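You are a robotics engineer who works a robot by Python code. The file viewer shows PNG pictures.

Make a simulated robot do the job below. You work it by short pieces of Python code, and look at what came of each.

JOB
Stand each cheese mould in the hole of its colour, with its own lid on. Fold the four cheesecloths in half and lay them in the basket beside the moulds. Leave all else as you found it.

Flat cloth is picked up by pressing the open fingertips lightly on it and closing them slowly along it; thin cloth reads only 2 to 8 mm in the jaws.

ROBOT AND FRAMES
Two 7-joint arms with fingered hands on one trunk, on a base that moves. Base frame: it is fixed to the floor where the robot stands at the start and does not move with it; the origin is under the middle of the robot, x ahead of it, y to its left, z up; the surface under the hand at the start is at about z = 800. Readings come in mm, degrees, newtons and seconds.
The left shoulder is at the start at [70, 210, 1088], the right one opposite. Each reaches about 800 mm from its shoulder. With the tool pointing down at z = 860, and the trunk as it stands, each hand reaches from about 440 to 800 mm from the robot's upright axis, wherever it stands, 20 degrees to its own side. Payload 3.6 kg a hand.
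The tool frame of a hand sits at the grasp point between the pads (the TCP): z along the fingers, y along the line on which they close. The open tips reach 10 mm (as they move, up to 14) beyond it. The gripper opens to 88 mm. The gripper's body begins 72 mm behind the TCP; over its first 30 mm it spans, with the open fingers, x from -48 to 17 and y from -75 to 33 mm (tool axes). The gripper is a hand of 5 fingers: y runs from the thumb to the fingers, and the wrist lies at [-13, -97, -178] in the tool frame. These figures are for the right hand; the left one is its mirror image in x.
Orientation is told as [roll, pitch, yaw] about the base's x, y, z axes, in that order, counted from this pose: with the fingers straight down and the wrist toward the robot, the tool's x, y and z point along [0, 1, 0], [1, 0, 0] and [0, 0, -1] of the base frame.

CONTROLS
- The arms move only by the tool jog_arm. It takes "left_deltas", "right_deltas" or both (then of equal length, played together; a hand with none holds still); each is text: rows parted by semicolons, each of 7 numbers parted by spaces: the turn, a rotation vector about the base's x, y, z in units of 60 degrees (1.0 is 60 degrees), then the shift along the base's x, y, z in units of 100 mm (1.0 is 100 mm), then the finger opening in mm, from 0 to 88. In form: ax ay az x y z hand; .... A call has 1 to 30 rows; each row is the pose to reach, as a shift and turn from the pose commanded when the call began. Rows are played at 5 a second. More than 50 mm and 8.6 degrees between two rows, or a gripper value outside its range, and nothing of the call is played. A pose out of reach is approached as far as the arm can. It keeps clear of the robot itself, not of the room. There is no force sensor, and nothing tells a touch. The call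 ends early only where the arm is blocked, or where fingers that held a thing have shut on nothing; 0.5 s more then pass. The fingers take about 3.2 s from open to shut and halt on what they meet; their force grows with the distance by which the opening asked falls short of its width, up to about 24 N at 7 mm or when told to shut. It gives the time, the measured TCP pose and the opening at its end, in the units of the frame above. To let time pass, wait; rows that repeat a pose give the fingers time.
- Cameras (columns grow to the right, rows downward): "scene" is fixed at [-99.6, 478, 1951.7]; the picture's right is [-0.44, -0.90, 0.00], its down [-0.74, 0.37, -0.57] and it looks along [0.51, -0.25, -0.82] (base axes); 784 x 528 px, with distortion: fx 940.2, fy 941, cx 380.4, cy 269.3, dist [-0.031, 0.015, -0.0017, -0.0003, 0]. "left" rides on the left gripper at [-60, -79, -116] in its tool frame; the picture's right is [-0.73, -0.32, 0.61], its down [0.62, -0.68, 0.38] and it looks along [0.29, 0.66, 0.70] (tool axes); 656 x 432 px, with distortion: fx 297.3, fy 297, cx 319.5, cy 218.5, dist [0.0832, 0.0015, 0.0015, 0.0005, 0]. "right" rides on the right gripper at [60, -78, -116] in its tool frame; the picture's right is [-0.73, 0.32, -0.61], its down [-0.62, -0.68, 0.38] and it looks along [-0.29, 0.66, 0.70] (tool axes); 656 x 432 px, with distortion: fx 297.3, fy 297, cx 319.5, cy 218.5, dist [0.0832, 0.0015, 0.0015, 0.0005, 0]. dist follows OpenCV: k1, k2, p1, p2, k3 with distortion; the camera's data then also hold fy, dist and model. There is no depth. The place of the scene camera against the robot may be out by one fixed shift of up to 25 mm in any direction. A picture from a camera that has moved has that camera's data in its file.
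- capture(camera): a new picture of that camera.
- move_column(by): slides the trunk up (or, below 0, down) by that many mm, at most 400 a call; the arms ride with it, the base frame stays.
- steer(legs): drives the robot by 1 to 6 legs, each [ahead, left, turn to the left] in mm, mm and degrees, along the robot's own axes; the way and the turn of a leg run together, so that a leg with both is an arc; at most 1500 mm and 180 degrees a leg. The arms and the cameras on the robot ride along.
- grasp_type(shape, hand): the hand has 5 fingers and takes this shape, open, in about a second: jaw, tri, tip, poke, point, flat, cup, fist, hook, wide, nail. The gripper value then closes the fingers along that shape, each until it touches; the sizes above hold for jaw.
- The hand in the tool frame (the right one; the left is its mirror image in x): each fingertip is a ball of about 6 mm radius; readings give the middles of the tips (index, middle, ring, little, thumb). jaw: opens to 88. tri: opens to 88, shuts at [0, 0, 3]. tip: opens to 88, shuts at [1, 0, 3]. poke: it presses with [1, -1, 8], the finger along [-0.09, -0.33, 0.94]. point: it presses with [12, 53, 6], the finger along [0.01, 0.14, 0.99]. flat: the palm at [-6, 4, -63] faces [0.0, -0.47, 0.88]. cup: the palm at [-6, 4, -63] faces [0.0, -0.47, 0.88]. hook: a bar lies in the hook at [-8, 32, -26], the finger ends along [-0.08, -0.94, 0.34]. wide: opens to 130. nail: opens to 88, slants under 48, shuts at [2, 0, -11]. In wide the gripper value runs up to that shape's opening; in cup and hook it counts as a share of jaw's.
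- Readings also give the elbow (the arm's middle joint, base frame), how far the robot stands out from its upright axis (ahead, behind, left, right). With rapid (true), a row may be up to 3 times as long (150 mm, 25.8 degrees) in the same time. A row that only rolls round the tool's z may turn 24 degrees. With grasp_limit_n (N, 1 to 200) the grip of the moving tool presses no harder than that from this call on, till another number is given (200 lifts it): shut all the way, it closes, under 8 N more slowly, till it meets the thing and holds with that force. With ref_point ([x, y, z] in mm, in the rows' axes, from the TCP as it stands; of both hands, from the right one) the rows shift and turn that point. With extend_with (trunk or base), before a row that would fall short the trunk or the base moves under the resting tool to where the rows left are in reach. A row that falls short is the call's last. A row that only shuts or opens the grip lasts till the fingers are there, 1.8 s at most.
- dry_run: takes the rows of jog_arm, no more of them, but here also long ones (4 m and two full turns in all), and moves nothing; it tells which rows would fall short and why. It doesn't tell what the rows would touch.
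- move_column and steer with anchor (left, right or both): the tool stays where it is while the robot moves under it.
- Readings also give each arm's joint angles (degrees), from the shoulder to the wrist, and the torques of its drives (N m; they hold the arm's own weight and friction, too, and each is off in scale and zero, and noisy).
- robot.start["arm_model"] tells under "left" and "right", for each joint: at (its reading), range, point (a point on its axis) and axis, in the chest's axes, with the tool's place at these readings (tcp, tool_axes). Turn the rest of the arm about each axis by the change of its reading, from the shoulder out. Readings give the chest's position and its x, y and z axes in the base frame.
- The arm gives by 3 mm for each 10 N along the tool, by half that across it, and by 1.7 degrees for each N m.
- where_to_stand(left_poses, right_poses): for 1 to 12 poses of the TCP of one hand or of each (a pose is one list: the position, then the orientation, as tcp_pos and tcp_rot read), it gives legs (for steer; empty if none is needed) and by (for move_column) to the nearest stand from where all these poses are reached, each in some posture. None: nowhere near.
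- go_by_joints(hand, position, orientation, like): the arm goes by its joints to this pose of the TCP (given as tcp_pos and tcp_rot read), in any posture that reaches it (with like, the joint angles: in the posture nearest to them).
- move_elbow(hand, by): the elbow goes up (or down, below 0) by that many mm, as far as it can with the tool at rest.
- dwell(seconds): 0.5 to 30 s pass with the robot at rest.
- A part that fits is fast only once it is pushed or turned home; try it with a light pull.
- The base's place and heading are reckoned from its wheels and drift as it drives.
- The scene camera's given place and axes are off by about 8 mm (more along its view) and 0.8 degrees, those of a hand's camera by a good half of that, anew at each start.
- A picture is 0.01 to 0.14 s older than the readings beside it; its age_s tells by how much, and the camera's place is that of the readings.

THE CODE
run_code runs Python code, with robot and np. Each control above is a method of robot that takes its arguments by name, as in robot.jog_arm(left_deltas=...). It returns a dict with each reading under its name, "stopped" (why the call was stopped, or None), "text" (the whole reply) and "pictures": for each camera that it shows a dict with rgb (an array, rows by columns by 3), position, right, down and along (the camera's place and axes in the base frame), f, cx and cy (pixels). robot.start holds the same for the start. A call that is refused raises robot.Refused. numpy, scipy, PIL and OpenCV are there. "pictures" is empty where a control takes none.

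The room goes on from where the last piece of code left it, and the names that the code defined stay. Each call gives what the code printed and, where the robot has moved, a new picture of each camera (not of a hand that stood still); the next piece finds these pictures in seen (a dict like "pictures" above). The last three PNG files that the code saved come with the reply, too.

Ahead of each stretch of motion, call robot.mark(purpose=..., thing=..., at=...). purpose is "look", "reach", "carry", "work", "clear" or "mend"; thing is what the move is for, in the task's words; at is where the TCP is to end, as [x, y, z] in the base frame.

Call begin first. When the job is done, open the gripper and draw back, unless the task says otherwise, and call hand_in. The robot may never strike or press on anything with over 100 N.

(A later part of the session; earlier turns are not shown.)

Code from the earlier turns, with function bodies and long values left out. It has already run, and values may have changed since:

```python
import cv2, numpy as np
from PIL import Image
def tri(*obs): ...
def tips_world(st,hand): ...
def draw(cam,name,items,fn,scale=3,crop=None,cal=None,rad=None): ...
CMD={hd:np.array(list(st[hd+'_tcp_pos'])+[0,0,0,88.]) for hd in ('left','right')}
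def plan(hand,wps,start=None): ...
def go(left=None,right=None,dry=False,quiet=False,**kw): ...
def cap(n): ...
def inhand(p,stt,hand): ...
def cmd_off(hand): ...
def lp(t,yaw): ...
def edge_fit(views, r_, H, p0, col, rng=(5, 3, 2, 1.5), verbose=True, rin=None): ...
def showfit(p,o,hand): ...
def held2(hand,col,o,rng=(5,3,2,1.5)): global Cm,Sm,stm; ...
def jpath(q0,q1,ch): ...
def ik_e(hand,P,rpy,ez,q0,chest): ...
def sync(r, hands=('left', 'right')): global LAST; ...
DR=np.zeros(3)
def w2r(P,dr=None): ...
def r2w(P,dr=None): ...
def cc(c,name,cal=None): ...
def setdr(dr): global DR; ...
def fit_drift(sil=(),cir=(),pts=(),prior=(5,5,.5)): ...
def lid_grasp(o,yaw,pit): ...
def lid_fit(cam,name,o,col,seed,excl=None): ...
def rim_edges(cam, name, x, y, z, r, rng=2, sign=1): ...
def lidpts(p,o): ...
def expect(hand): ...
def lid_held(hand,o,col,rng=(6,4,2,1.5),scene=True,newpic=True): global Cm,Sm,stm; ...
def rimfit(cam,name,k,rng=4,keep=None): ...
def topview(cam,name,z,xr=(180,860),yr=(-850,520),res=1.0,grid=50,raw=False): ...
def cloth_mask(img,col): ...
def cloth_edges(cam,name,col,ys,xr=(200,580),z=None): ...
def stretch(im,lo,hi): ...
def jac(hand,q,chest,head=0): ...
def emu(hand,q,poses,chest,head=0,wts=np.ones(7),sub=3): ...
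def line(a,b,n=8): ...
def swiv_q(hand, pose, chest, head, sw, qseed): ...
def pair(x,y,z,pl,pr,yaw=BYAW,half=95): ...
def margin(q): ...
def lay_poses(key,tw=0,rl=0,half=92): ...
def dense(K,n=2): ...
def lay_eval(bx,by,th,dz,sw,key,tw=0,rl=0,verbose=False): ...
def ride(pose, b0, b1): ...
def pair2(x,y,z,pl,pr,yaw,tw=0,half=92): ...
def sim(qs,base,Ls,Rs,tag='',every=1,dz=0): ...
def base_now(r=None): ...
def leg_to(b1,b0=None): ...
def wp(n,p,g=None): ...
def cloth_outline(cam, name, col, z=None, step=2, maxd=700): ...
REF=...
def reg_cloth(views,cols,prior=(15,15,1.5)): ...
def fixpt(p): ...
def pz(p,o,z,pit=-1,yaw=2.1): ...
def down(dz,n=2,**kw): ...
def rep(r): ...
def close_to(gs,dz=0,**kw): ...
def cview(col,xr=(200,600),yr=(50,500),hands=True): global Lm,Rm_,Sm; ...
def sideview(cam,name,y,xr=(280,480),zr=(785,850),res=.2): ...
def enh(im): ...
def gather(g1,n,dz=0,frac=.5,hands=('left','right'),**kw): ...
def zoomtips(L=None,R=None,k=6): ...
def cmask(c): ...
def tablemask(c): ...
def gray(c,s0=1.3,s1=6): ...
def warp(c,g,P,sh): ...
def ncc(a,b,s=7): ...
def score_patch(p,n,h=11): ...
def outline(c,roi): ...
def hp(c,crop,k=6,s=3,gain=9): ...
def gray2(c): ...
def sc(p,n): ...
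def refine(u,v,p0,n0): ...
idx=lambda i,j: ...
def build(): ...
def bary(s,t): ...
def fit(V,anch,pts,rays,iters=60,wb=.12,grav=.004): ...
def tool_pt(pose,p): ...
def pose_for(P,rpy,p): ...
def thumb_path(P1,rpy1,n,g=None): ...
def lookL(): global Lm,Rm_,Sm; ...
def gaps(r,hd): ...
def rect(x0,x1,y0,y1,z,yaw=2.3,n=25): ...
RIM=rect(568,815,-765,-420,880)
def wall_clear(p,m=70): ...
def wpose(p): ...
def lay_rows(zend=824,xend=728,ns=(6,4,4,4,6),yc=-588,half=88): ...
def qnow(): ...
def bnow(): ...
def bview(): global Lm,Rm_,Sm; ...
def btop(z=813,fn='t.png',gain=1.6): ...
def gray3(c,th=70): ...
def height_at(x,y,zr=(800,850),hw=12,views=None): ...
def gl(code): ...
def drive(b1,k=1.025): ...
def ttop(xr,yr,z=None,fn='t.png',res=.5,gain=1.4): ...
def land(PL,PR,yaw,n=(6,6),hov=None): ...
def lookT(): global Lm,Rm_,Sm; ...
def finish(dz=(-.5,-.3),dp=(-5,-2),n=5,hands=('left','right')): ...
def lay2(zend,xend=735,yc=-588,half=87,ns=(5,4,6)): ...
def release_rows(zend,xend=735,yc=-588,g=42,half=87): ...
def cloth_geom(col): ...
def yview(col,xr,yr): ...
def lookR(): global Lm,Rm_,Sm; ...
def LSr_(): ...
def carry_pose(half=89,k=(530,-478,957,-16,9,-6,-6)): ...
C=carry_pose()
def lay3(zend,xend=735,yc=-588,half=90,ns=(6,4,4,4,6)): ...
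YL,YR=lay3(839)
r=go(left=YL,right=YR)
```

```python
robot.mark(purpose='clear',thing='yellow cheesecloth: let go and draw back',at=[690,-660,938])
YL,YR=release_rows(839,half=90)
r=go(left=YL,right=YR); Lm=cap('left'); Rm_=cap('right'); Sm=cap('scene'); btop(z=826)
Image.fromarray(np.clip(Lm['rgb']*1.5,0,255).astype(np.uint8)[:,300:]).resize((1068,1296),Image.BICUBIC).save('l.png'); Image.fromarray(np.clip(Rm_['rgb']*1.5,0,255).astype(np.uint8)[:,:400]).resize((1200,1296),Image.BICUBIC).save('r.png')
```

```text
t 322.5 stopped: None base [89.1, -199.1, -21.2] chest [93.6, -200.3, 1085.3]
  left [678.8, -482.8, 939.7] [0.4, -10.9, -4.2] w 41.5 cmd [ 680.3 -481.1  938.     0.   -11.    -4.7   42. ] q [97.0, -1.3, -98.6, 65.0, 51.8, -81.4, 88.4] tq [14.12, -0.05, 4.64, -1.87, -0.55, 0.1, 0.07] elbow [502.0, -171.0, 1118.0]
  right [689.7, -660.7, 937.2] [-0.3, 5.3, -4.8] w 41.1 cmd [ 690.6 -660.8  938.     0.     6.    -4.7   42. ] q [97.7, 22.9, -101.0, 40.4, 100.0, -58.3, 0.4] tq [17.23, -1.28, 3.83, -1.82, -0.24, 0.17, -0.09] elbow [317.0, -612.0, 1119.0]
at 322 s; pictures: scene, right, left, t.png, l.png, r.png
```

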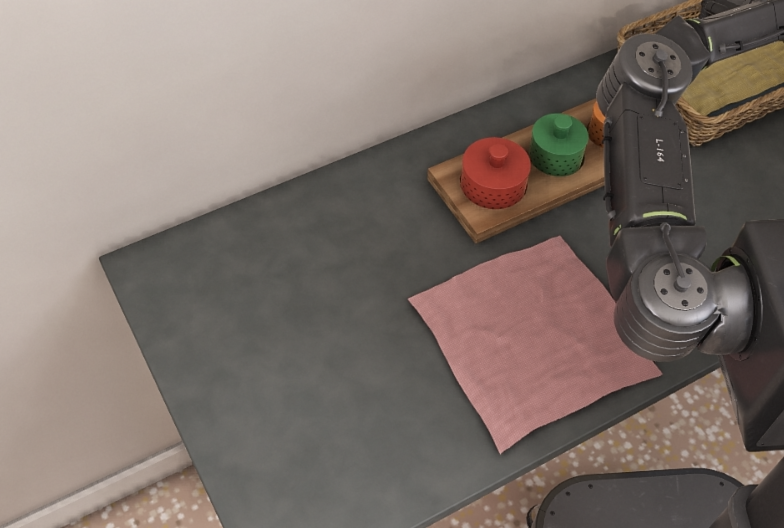

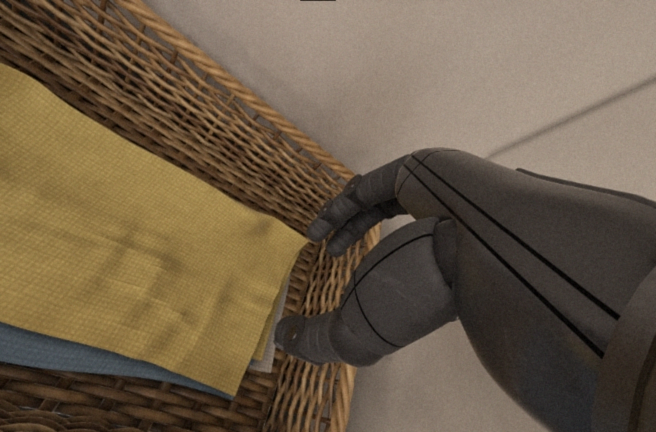

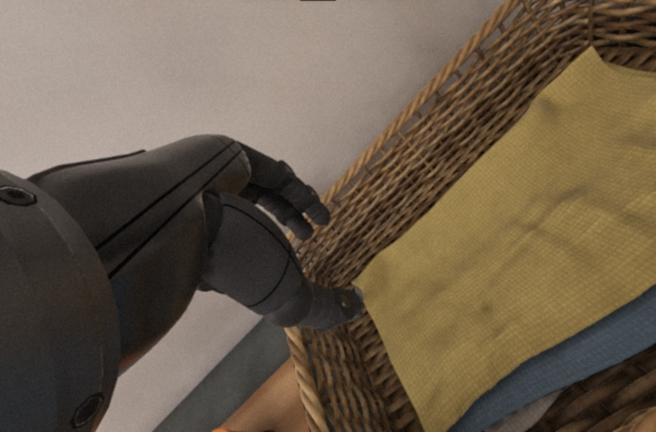

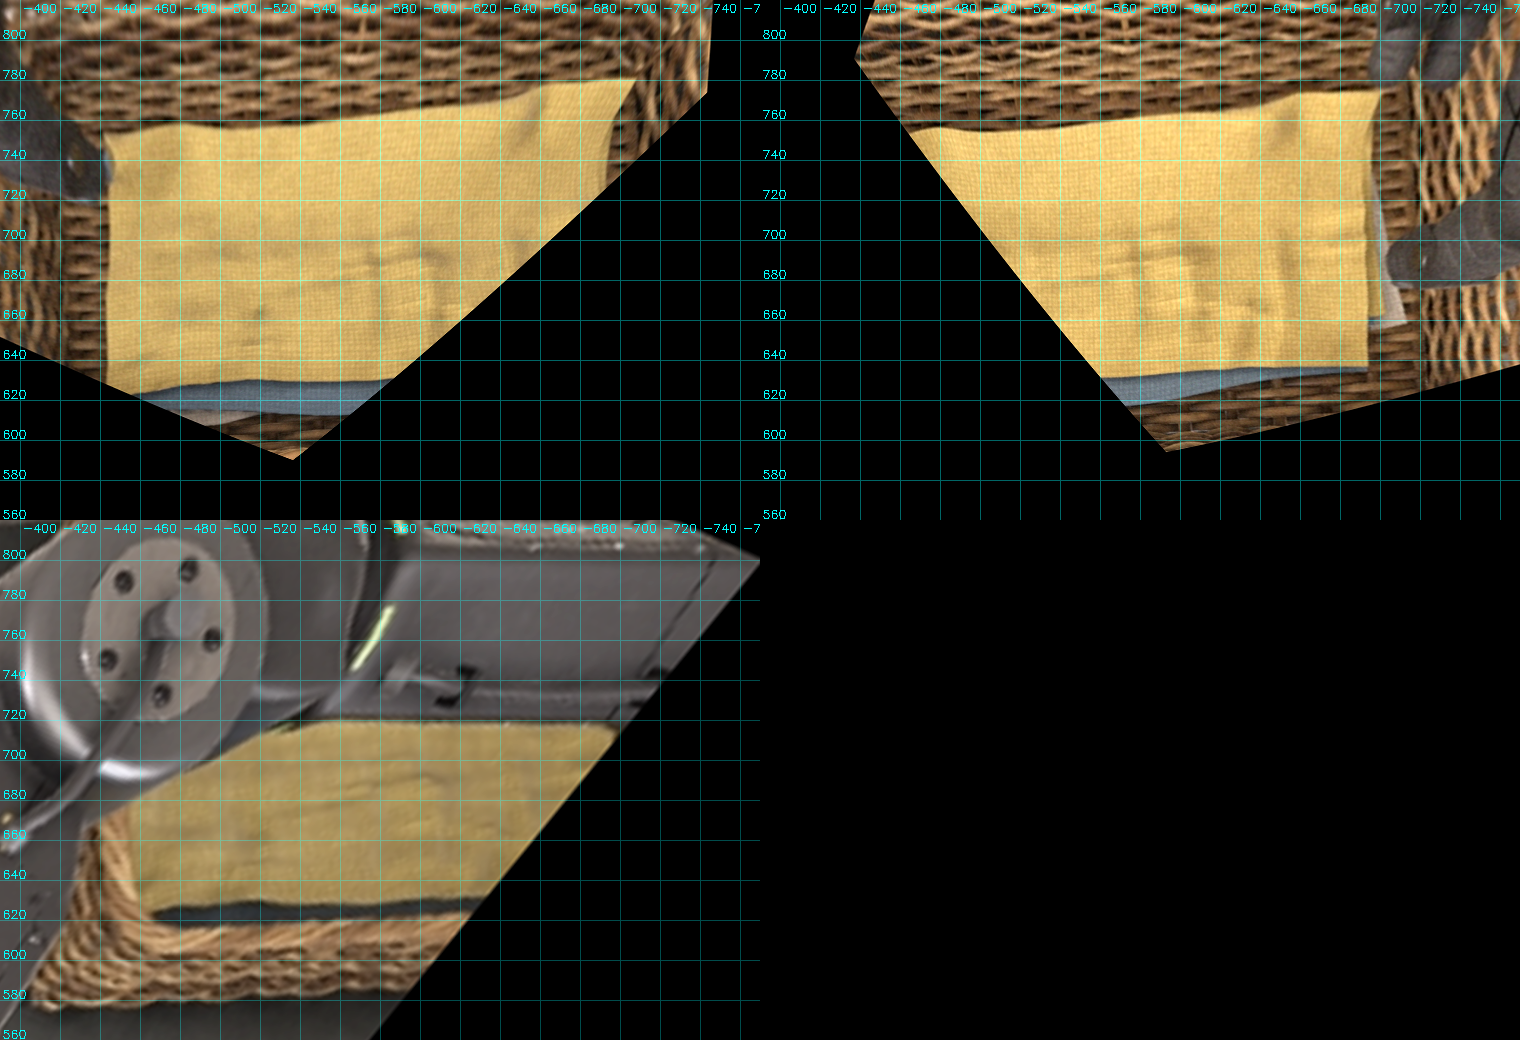

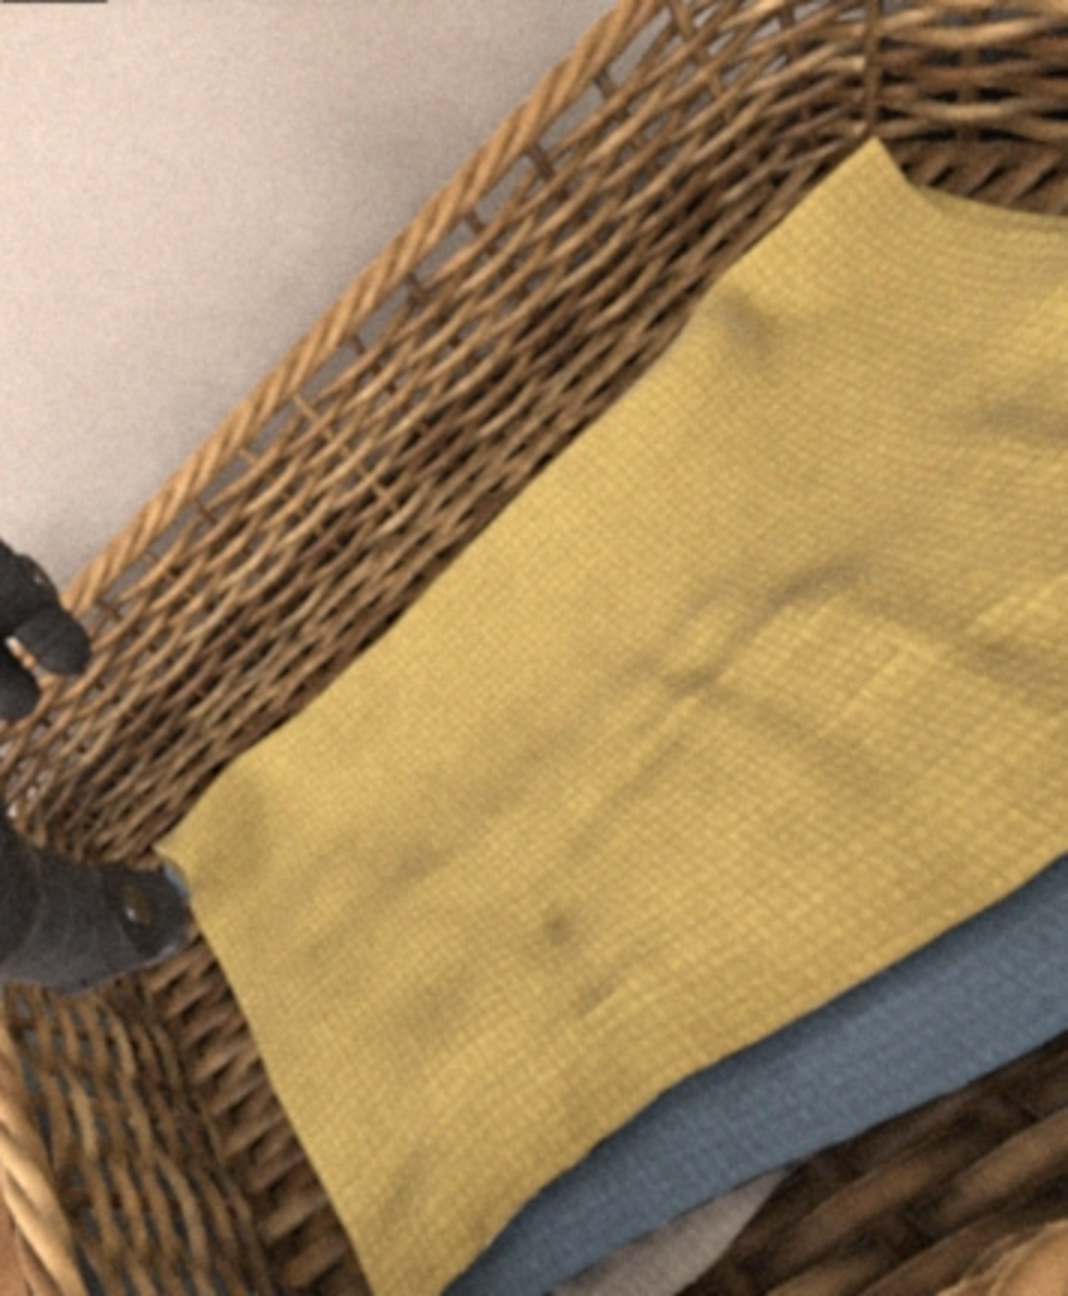

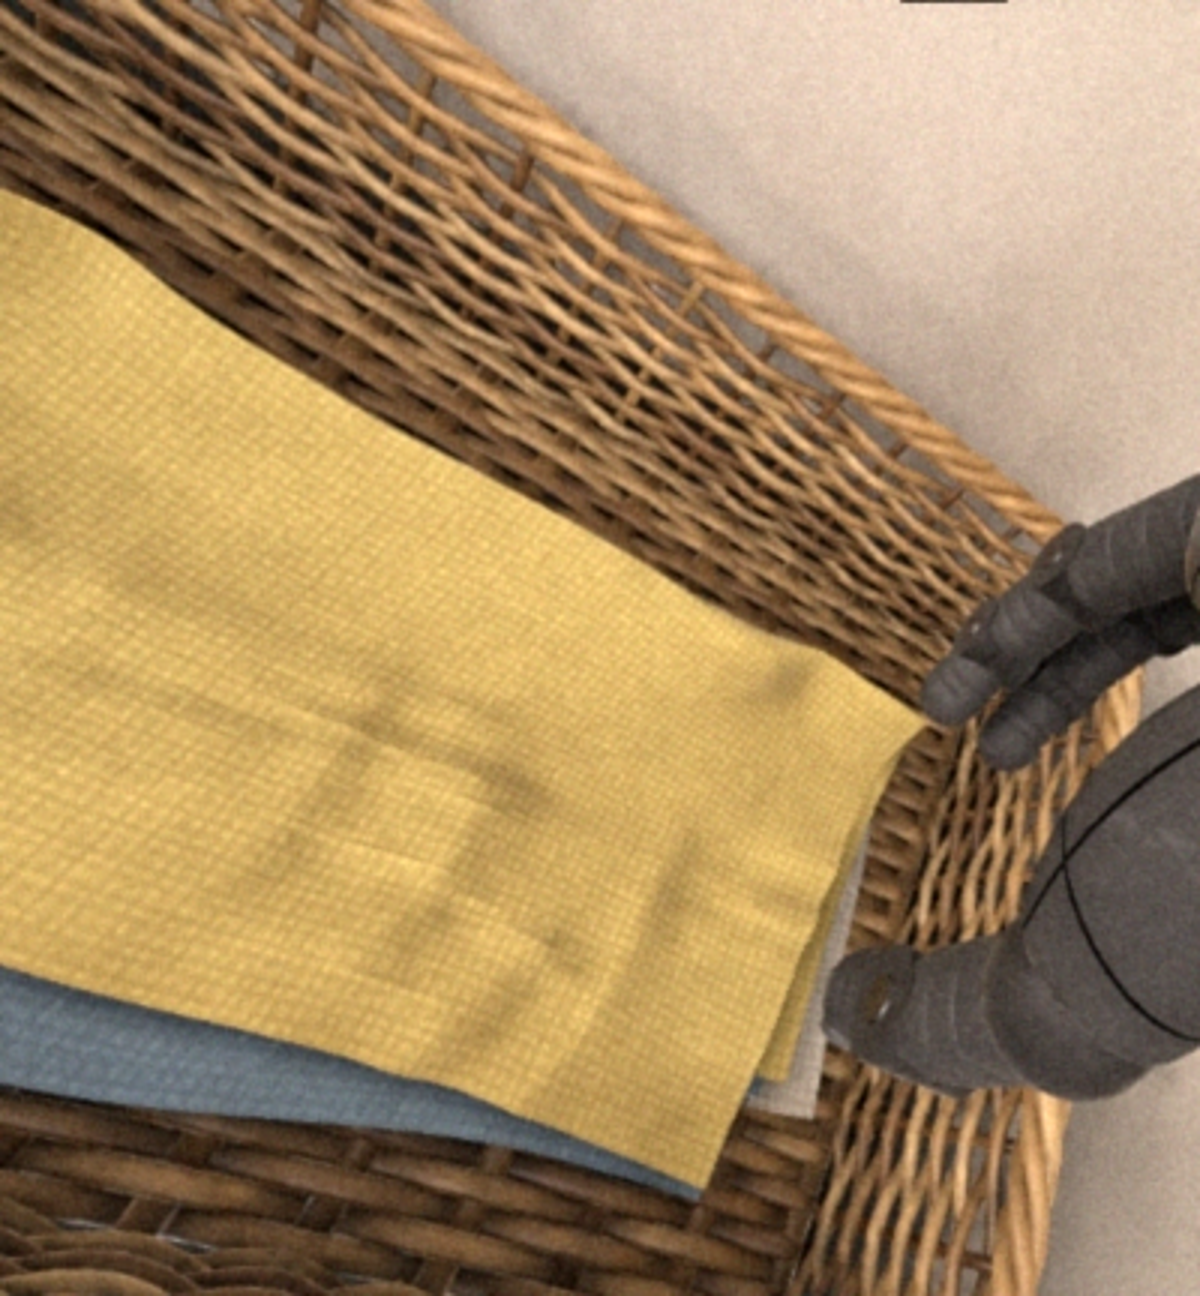

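```python
vs=[(cc(Lm,'left'),gray3(Lm)),(cc(Rm_,'right'),gray3(Rm_))]
for x in (745,730,715,700,685,670,655,642):
    print(x,[('%.0f'%h_[0] if h_[1]>.4 else '--') for h_ in [height_at(x,y,(812,850),8,vs) for y in (-510,-530,-550,-570,-590,-610,-630,-650,-670)]])
print(tri((cc(Lm,'left'),300+878/3,137/3),(cc(Rm_,'right'),928/3,722/3)))
```

```text
745 ['827', '828', '830', '834', '837', '839', '841', '849', '--']
730 ['--', '--', '--', '--', '--', '--', '--', '--', '--']
715 ['--', '--', '816', '--', '816', '--', '816', '817', '818']
700 ['--', '818', '--', '818', '818', '818', '--', '820', '--']
685 ['--', '818', '819', '820', '820', '823', '820', '822', '--']
670 ['--', '--', '821', '822', '820', '822', '--', '--', '--']
655 ['--', '--', '822', '822', '821', '823', '--', '--', '--']
642 ['--', '--', '822', '822', '821', '--', '--', '--', '--']
(array([ 764.6, -694.8,  841. ]), [0.5, 0.5])
at 322 s; pictures: none, as the robot has not moved
```

```python
b0=np.array(bnow()); p=w2r([-95,-58,0]); BS=(p[0],p[1],-3.5+DR[2])
C=[wpose(p) for p in pair2(575,-510,972,-18,8,-3,-7,half=91)]
YL=plan('left',[wp(7,C[0],46)]); YR=plan('right',[wp(7,C[1],46)])
q=sim(qnow(),b0,YL[:,:6],YR[:,:6],'back',7)
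PL=ride(C[0],b0,BS); PR=ride(C[1],b0,BS); print(PL.round(),PR.round())
for t in (.25,.5,.75): print(r2w(ride(C[0],b0,b0+(np.array(BS)-b0)*t)[:3]).round())
K=[[wpose(p) for p in pair2(*k,half=91)] for k in [(415,-35,880,-6,2,2,-2),(402,-20,810,0,0,0,-1),(416,-20,810,-3,-2,0,-1),(412,-20,890,-10,2,0,-2)]]
Y2L=plan('left',[wp(n,k[0]) for n,k in zip((7,5,2,5),K)],np.r_[PL,42]); Y2R=plan('right',[wp(n,k[1]) for n,k in zip((7,5,2,5),K)],np.r_[PR,42])
q=sim(q,BS,Y2L[:,:6],Y2R[:,:6],'pink',6)
robot.mark(purpose='reach',thing='pink cheesecloth',at=[408,-99,810])
r=go(left=YL,right=YR)
r=drive(BS,k=1.015)
Lm=cap('left'); Rm_=cap('right'); Sm=cap('scene')
d=reg_cloth([(Lm,'left'),(Rm_,'right')],['pink']); setdr(d)
items=[(w2r(RIM),(0,255,255)),(w2r(REF['pink']),(255,0,0))]
draw(Rm_,'right',items,'r.png',2); draw(Lm,'left',items,'l.png',2)
```

```text
back min wall clearance 54 max err 0.2 0.2
   L [ 121.    9. -117.  108.   60.  -80.  116.] R [ 112.   41. -108.   89.   89.  -63.   37.] [ 231. -677. 1170.] 54
[447. -88. 972.   0. -18.  10.] [ 500. -262.  972.    0.    8.   10.]
[ 551. -341.  972.]
[ 518. -262.  972.]
[ 482. -182.  972.]
pink min wall clearance 272 max err 0.3 0.2
   L [ 120.   38. -130.  127.   48.  -64.  107.] R [ 108.   28. -112.  109.   65.  -65.   86.] [ 238. -401. 1164.] 330
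   L [ 111.   41. -136.  123.   42.  -57.  105.] R [  98.   21. -117.  111.   48.  -67.  103.] [ 259. -371. 1116.] 358
   L [ 120.   45. -134.  130.   40.  -61.  105.] R [ 106.   23. -112.  110.   61.  -69.   95.] [ 249. -377. 1158.] 353
   L [ 121.   45. -134.  130.   40.  -62.  104.] R [ 107.   23. -112.  110.   63.  -70.   94.] [ 248. -378. 1163.] 352
t 324.4 stopped: None base [89.1, -199.1, -21.2] chest [92.9, -200.0, 1085.4]
  left [589.0, -405.7, 973.9] [0.2, -17.8, -8.7] w 44.9 cmd [ 590.3 -403.7  972.     0.   -18.    -9.    46. ] q [122.9, 7.8, -118.2, 106.9, 62.2, -78.9, 116.7] tq [10.97, 1.07, 4.38, -3.44, -0.49, -0.27, 0.05] elbow [485.0, -109.0, 1241.0]
  right [581.8, -585.5, 971.6] [-0.4, 7.3, -9.3] w 45.2 cmd [ 583.9 -585.6  972.     0.     8.    -9.    46. ] q [112.0, 42.2, -108.1, 90.6, 87.8, -62.9, 38.2] tq [13.62, -1.94, 5.09, -2.13, -0.4, 0.05, -0.01] elbow [227.0, -676.0, 1169.0]
t 326.5 stopped: None base [-89.3, -53.4, -2.7] chest [-91.4, -55.2, 1085.4]
  left [444.2, -89.1, 974.6] [0.2, -17.9, 10.2] w 44.9 cmd [445.5 -87.1 972.7   0.  -18.1   9.9  46. ] q [122.9, 7.9, -118.2, 107.1, 62.2, -79.0, 116.8] tq [10.84, 0.62, 3.98, -3.62, -0.55, -0.12, 0.03] elbow [251.0, 158.0, 1241.0]
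  right [495.7, -261.8, 972.4] [-0.4, 7.2, 9.5] w 45.2 cmd [ 497.8 -261.9  972.8    0.     7.9    9.8   46. ] q [112.0, 42.2, -108.1, 90.6, 87.8, -62.9, 38.2] tq [13.34, -2.49, 5.49, -1.91, -0.4, 0.2, -0.03] elbow [190.0, -463.0, 1169.0]
drift [ 2.58 11.44  0.69] pts 290 305 rms 0.96
at 327 s; pictures: scene, right, left, r.png, l.png
```

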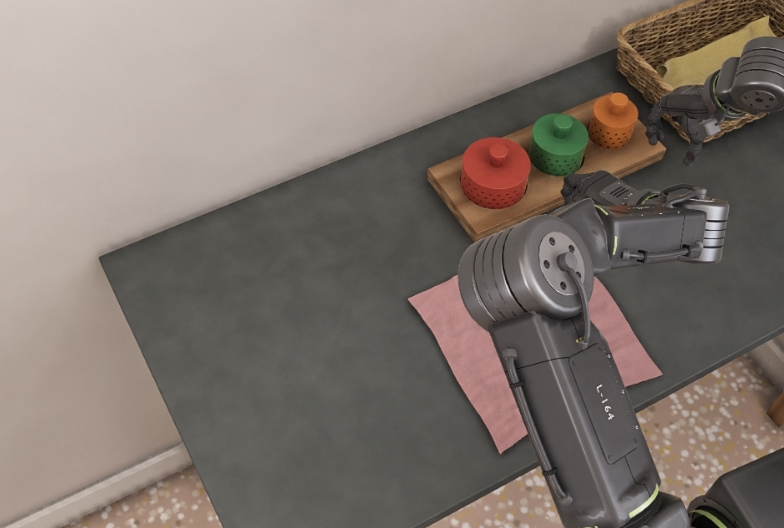

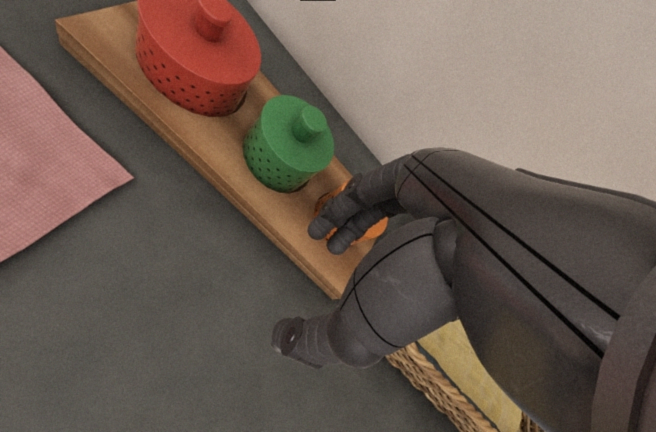

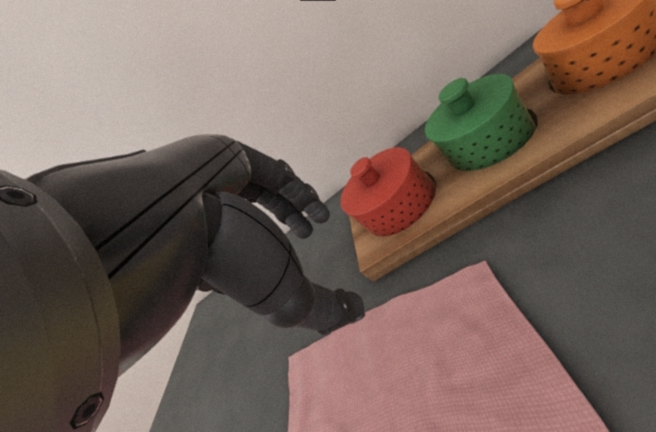

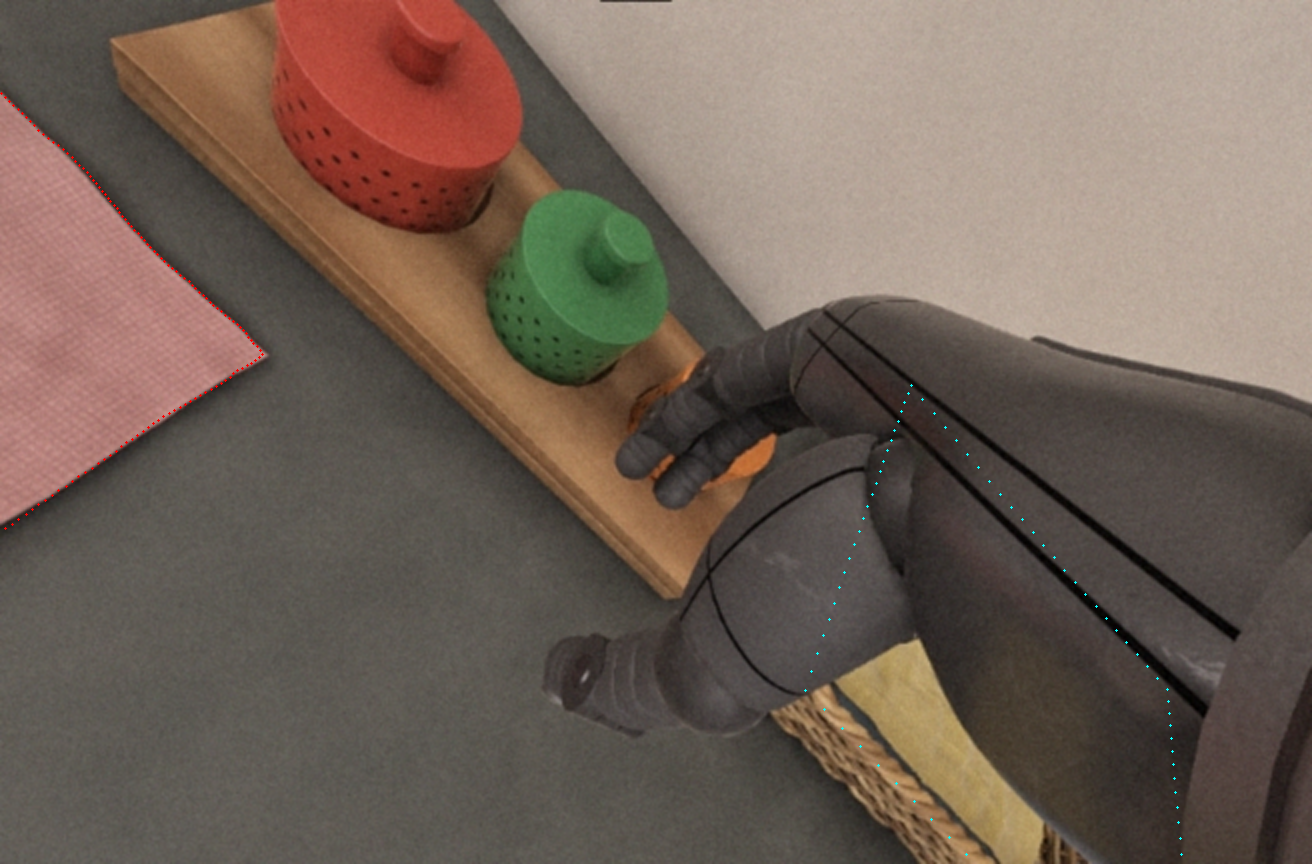

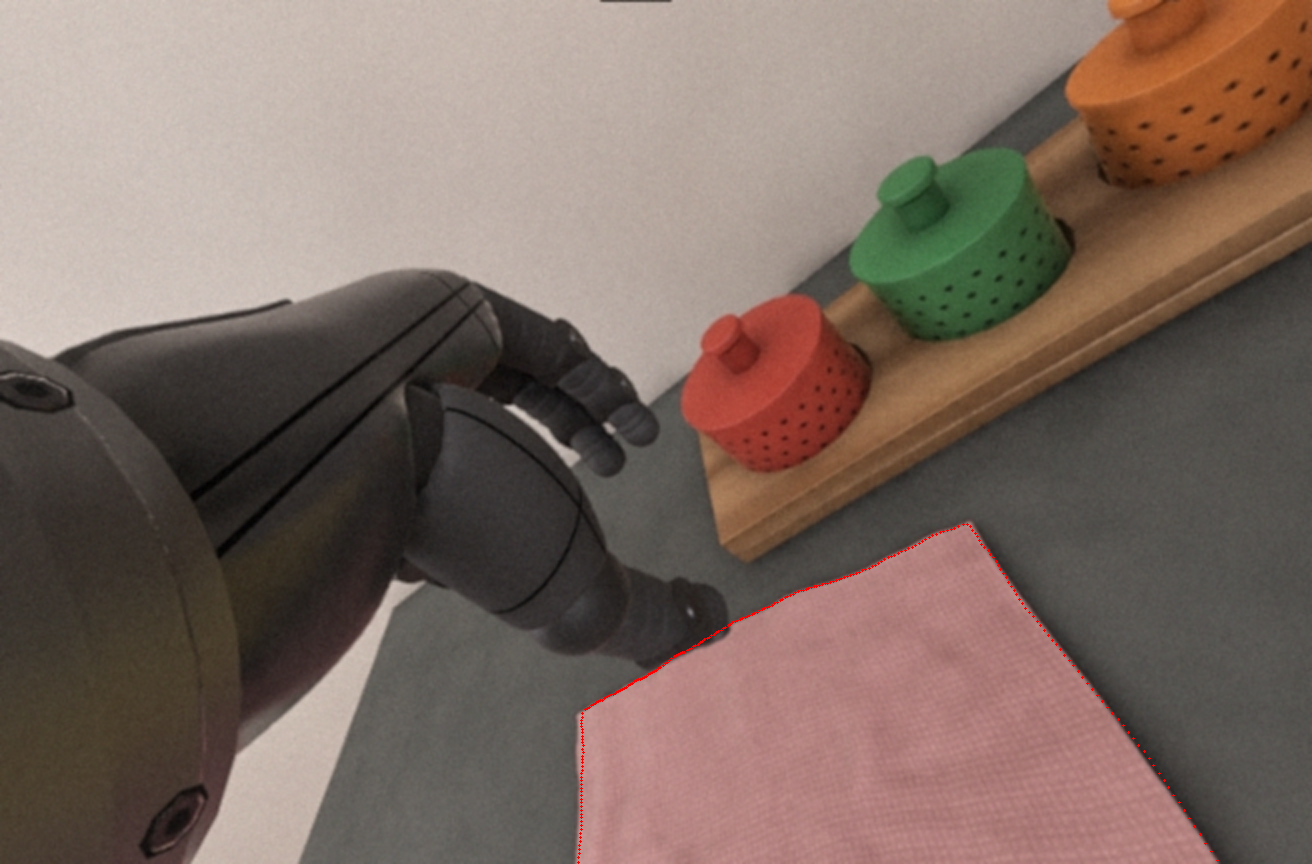

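```python
import inspect
pl=w2r([402,71,808.1]); pr=w2r([401.5,-111,808.7]); print(pl,pr)
PL=np.r_[pl,0,-.3,-1+0]; PR=np.r_[pr,0,-.3,-1+0]
HL=PL+[3,-8,75,0,-7,1.5]; HR=PR+[6,-8,75,0,2,1.5]
YL=plan('left',[wp(7,HL,46),wp(5,PL,46)]); YR=plan('right',[wp(7,HR,46),wp(5,PR,46)])
print(YL.round(1)); print(YR.round(1))
sim(qnow(),bnow(),YL[:,:6],YR[:,:6],'pink',3)
```

```text
[403.74  81.26 808.1 ] [ 405.42 -100.74  808.7 ]
[[443.5 -78.6 969.4   0.  -17.7   9.4  46. ]
 [438.2 -56.5 960.6   0.  -16.6   8.2  46. ]
 [431.  -26.1 947.6   0.  -14.9   6.5  46. ]
 [423.    7.4 932.    0.  -13.    4.7  46. ]
 [415.5  38.6 915.    0.  -10.9   2.8  46. ]
 [409.6  62.3 898.3   0.   -9.    1.4  46. ]
 [406.7  73.3 883.1   0.   -7.3   0.5  46. ]
 [405.8  75.9 866.4   0.   -5.6   0.   46. ]
 [404.9  78.1 846.7   0.   -3.8  -0.4  46. ]
 [404.3  79.8 827.8   0.   -2.1  -0.7  46. ]
 [403.9  80.9 813.7   0.   -0.8  -0.9  46. ]
 [403.7  81.3 808.1   0.   -0.3  -1.   46. ]]
[[ 493.3 -253.7  969.6    0.     7.6    9.3   46. ]
 [ 481.6 -232.7  960.8    0.     6.9    8.1   46. ]
 [ 465.4 -203.7  947.9    0.     5.9    6.5   46. ]
 [ 447.5 -171.8  932.3    0.     4.7    4.6   46. ]
 [ 430.7 -142.   915.5    0.     3.5    2.8   46. ]
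 [ 417.7 -119.3  898.8    0.     2.4    1.4   46. ]
 [ 411.4 -108.7  883.7    0.     1.7    0.5   46. ]
 [ 409.5 -106.1  867.     0.     1.1    0.    46. ]
 [ 407.8 -103.9  847.3    0.     0.6   -0.4   46. ]
 [ 406.5 -102.2  828.5    0.     0.1   -0.7   46. ]
 [ 405.7 -101.1  814.3    0.    -0.2   -0.9   46. ]
 [ 405.4 -100.7  808.7    0.    -0.3   -1.    46. ]]
pink min wall clearance 273 max err 0.1 0.1
   L [ 123.   20. -123.  119.   56.  -73.  116.] R [ 112.   38. -110.  101.   79.  -62.   58.] [ 202. -449. 1174.] 285
   L [ 123.   38. -133.  129.   46.  -63.  109.] R [ 108.   27. -112.  112.   64.  -67.   88.] [ 235. -399. 1167.] 333
   L [ 118.   40. -137.  126.   43.  -58.  107.] R [ 103.   23. -115.  112.   54.  -68.   99.] [ 250. -380. 1140.] 351
   L [ 113.   39. -138.  122.   41.  -55.  107.] R [  98.   22. -118.  111.   48.  -68.  104.] [ 257. -371. 1116.] 360
at 327 s; pictures: none, as the robot has not moved
```

```python
robot.mark(purpose='reach',thing='pink cheesecloth',at=[float(x) for x in pl])
r=go(left=YL,right=YR,quiet=True); rep(r); print(cmd_off('left').round(1),cmd_off('right').round(1))
print(tips_world(r,'left').round(1)); print(tips_world(r,'right').round(1)); lookT()
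```

```text
left [402.7, 80.4, 810.2] [0.3, -0.2, -0.5] w 45.2 off [ 1.04  0.86 -2.1  -0.3  -0.1  -0.5 ] dtq [ 2.14 -0.88 -0.51 -0.34  0.47  0.04 -0.07] tips [[431.8, 74.0, 807.2], [431.8, 86.7, 807.6], [373.2, 80.4, 808.3]]
right [403.9, -99.6, 810.0] [-0.3, -0.6, -1.1] w 45.2 off [ 1.52 -1.14 -1.3   0.3   0.3   0.1 ] dtq [-1.72  0.2  -0.88  0.34  0.54  0.14 -0.09] tips [[432.4, -93.6, 806.4], [433.0, -106.2, 807.2], [374.7, -99.8, 806.6]]
[ 1.   0.9 -2.1 -0.3 -0.1 -0.5] [ 1.5 -1.1 -1.3  0.3  0.3  0.1]
[[431.8  74.  807.2]
 [431.8  86.7 807.6]
 [396.6 100.9 857. ]
 [395.8 111.1 861.9]
 [373.2  80.4 808.3]]
[[ 432.4  -93.6  806.4]
 [ 433.  -106.2  807.2]
 [ 396.7 -120.8  856.4]
 [ 396.  -129.9  863.4]
 [ 374.7  -99.8  806.6]]
at 329 s; pictures: scene, right, left, l.png, r.png
```

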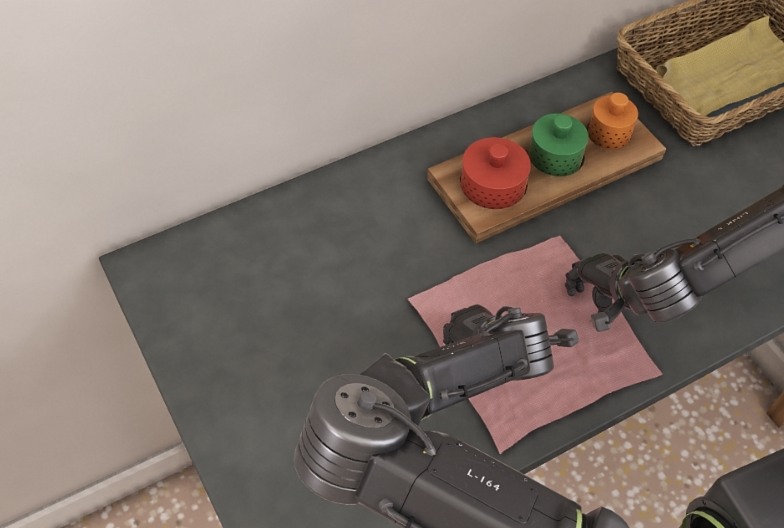

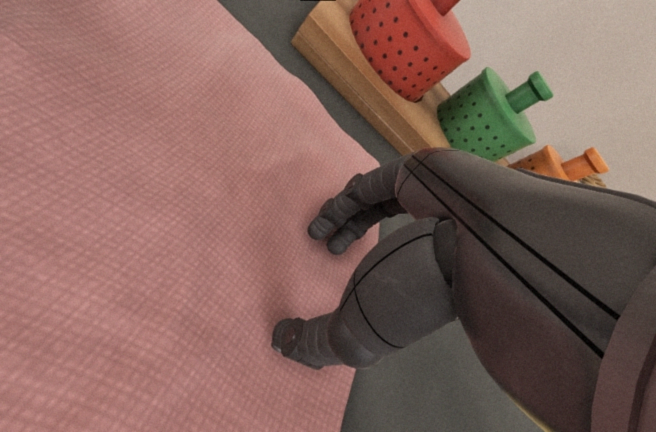

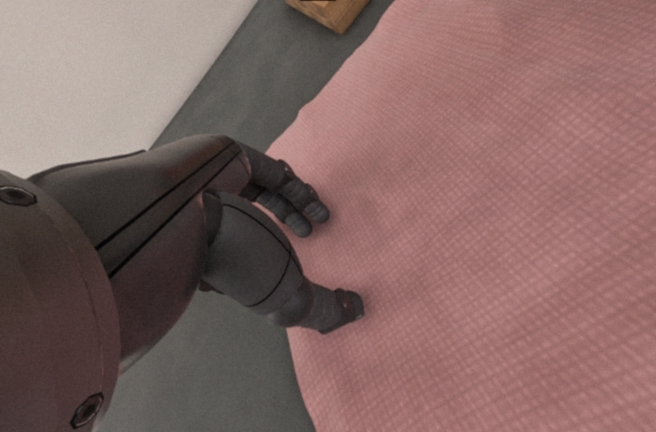

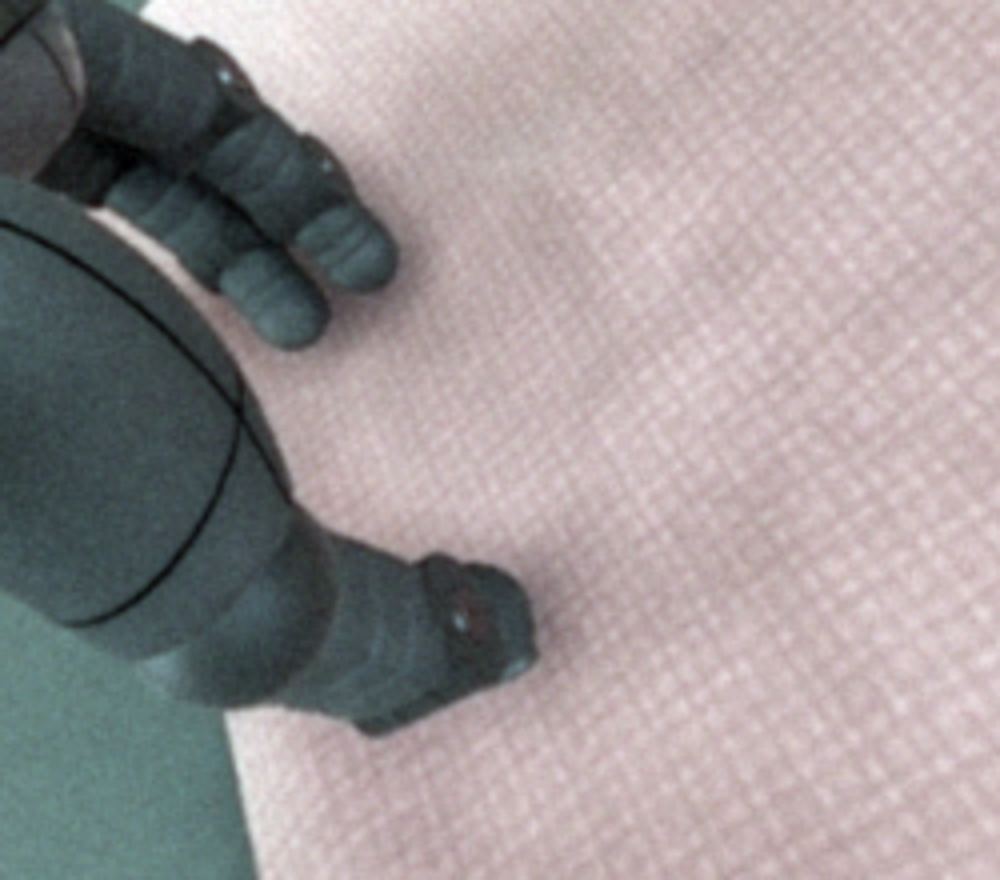

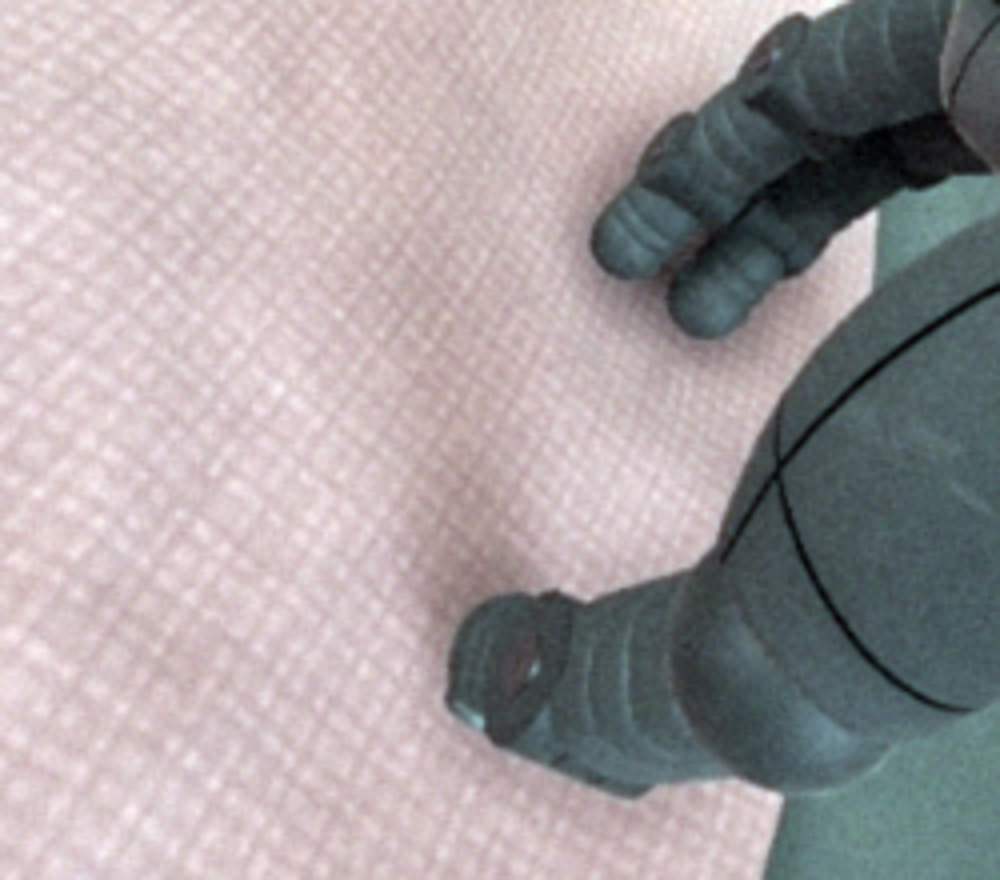

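```python
def gather2(g1,n,dz=(0,0),dp=(0,0),frac=.5,hands=('left','right'),**kw):
    a={}
    for hd,z,p in zip(('left','right'),dz,dp):
        if hd not in hands: continue
        Y=np.tile(CMD[hd],(n,1)); t=np.arange(1,n+1)/n; g0=CMD[hd][6]
        Y[:,6]=g0+(g1-g0)*t; yaw=np.radians(CMD[hd][5])
        Y[:,0]+=frac*(g0-g1)*t*np.cos(yaw); Y[:,1]+=frac*(g0-g1)*t*np.sin(yaw); Y[:,2]+=z*t; Y[:,4]+=p*t; a[hd]=Y
    r=go(**a,quiet=True,**kw); print('t',r['clock']); rep(r); return r
robot.mark(purpose='work',thing='pink cheesecloth (pinch its mid-line)',at=[float(x) for x in pl])
r=gather2(31,5,dz=(-.4,-1.0)); print(r['left_fingertips'],r['right_fingertips']); lookT()
```

```text
t 331.1
left [410.3, 79.7, 810.5] [0.3, -0.2, -0.5] w 29.9 off [ 0.94  1.43 -2.8  -0.3  -0.1  -0.5 ] dtq [ 2.19 -0.67 -0.47 -0.94  0.33  0.03 -0.07] tips [[430.5, 72.1, 808.2], [430.7, 86.5, 807.7], [387.3, 80.3, 807.8]]
right [411.1, -99.6, 809.6] [-0.4, -0.9, -1.1] w 23.1 off [ 1.82 -1.27 -1.9   0.4   0.6   0.1 ] dtq [-2.21  0.43 -1.74  0.38  0.34 -0.08 -0.07] tips [[426.8, -93.6, 807.4], [429.0, -108.1, 806.7], [394.9, -99.5, 807.2]]
[[-7.4, 20.3, 2.3], [7.0, 20.3, 2.9], [20.7, -6.1, -46.7], [30.9, -6.7, -53.0], [0.4, -23.0, 2.6]] [[6.3, 15.5, 2.4], [-8.1, 18.0, 3.2], [-20.8, -5.2, -51.1], [-30.8, -6.7, -56.5], [-0.2, -16.2, 2.1]]
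at 331 s; pictures: scene, right, left, l.png, r.png
```

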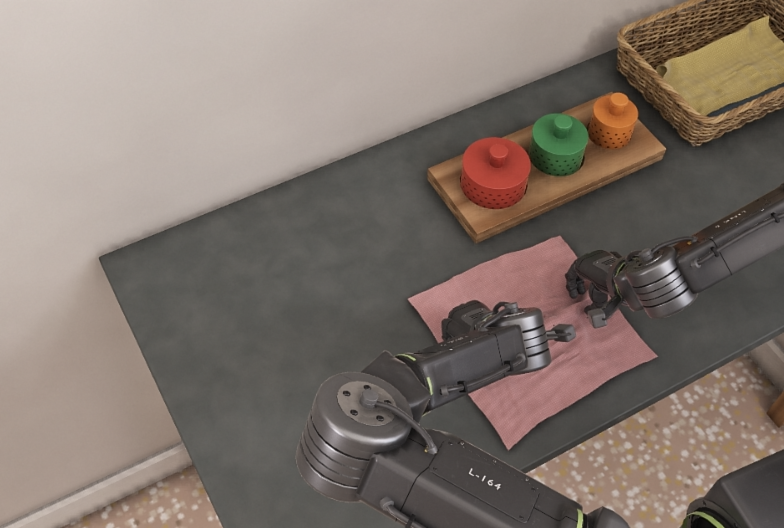

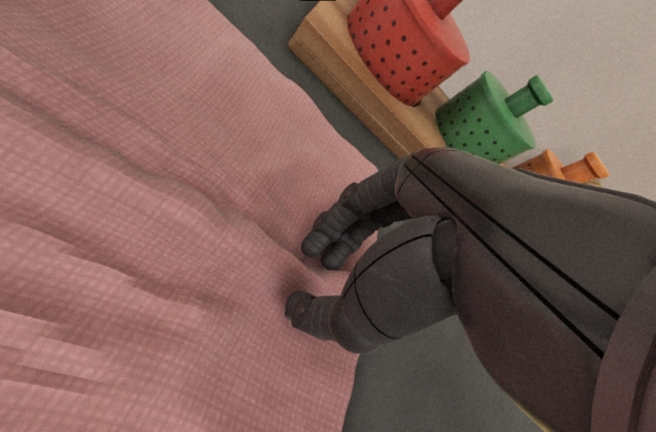

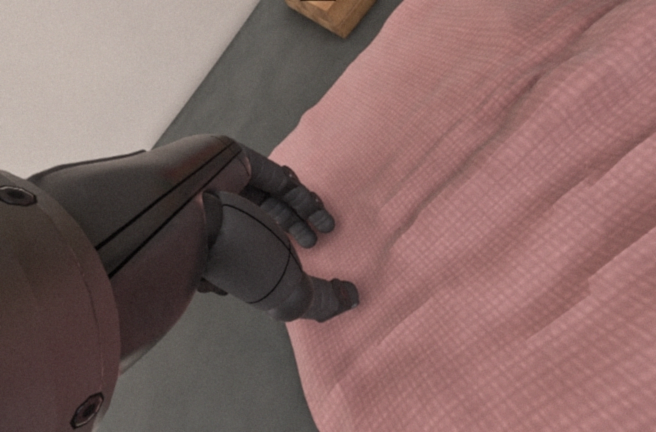

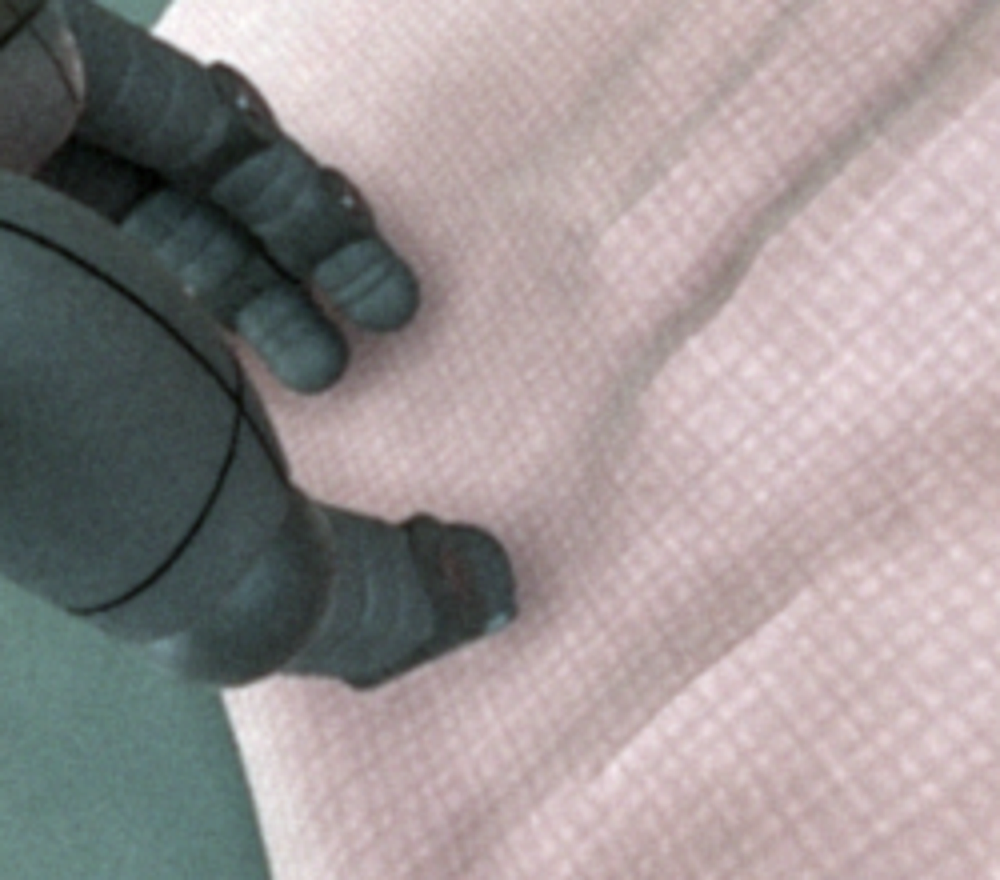

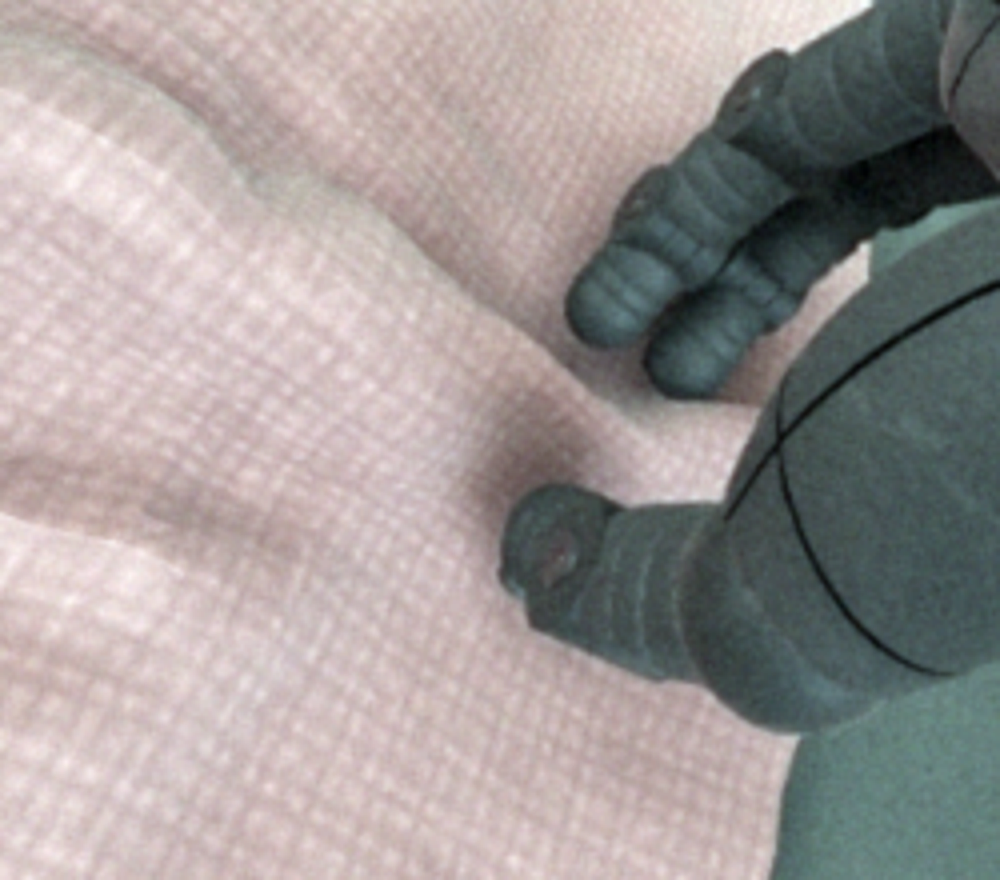

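```python
r=gather2(20,4,dz=(0.1,-.4)); print(r['left_fingertips'],r['right_fingertips']); lookT()
```

```text
t 332.5
left [416.1, 79.8, 810.0] [0.3, -0.2, -0.5] w 18.4 off [ 0.64  1.23 -2.2  -0.3  -0.1  -0.5 ] dtq [ 2.39 -0.04 -0.11 -0.82  0.04 -0.07  0.  ] tips [[428.7, 72.5, 806.9], [431.4, 86.7, 807.3], [401.4, 80.1, 808.0]]
right [416.8, -99.5, 808.0] [-0.4, -1.1, -1.1] w 16.3 off [ 1.62 -1.46 -0.7   0.4   0.8   0.1 ] dtq [-1.67 -0.11 -0.61  0.6   0.46 -0.03 -0.05] tips [[425.9, -94.3, 807.3], [427.9, -107.2, 806.0], [411.2, -98.5, 808.7]]
[[-7.2, 12.7, 3.1], [7.0, 15.2, 2.8], [20.7, -6.1, -46.7], [29.6, -7.2, -52.6], [0.2, -14.7, 1.9]] [[5.4, 9.0, 0.8], [-7.5, 11.2, 2.3], [-20.8, -5.2, -51.1], [-30.8, -6.7, -56.5], [0.9, -5.6, -0.8]]
at 333 s; pictures: scene, right, left, l.png, r.png
```

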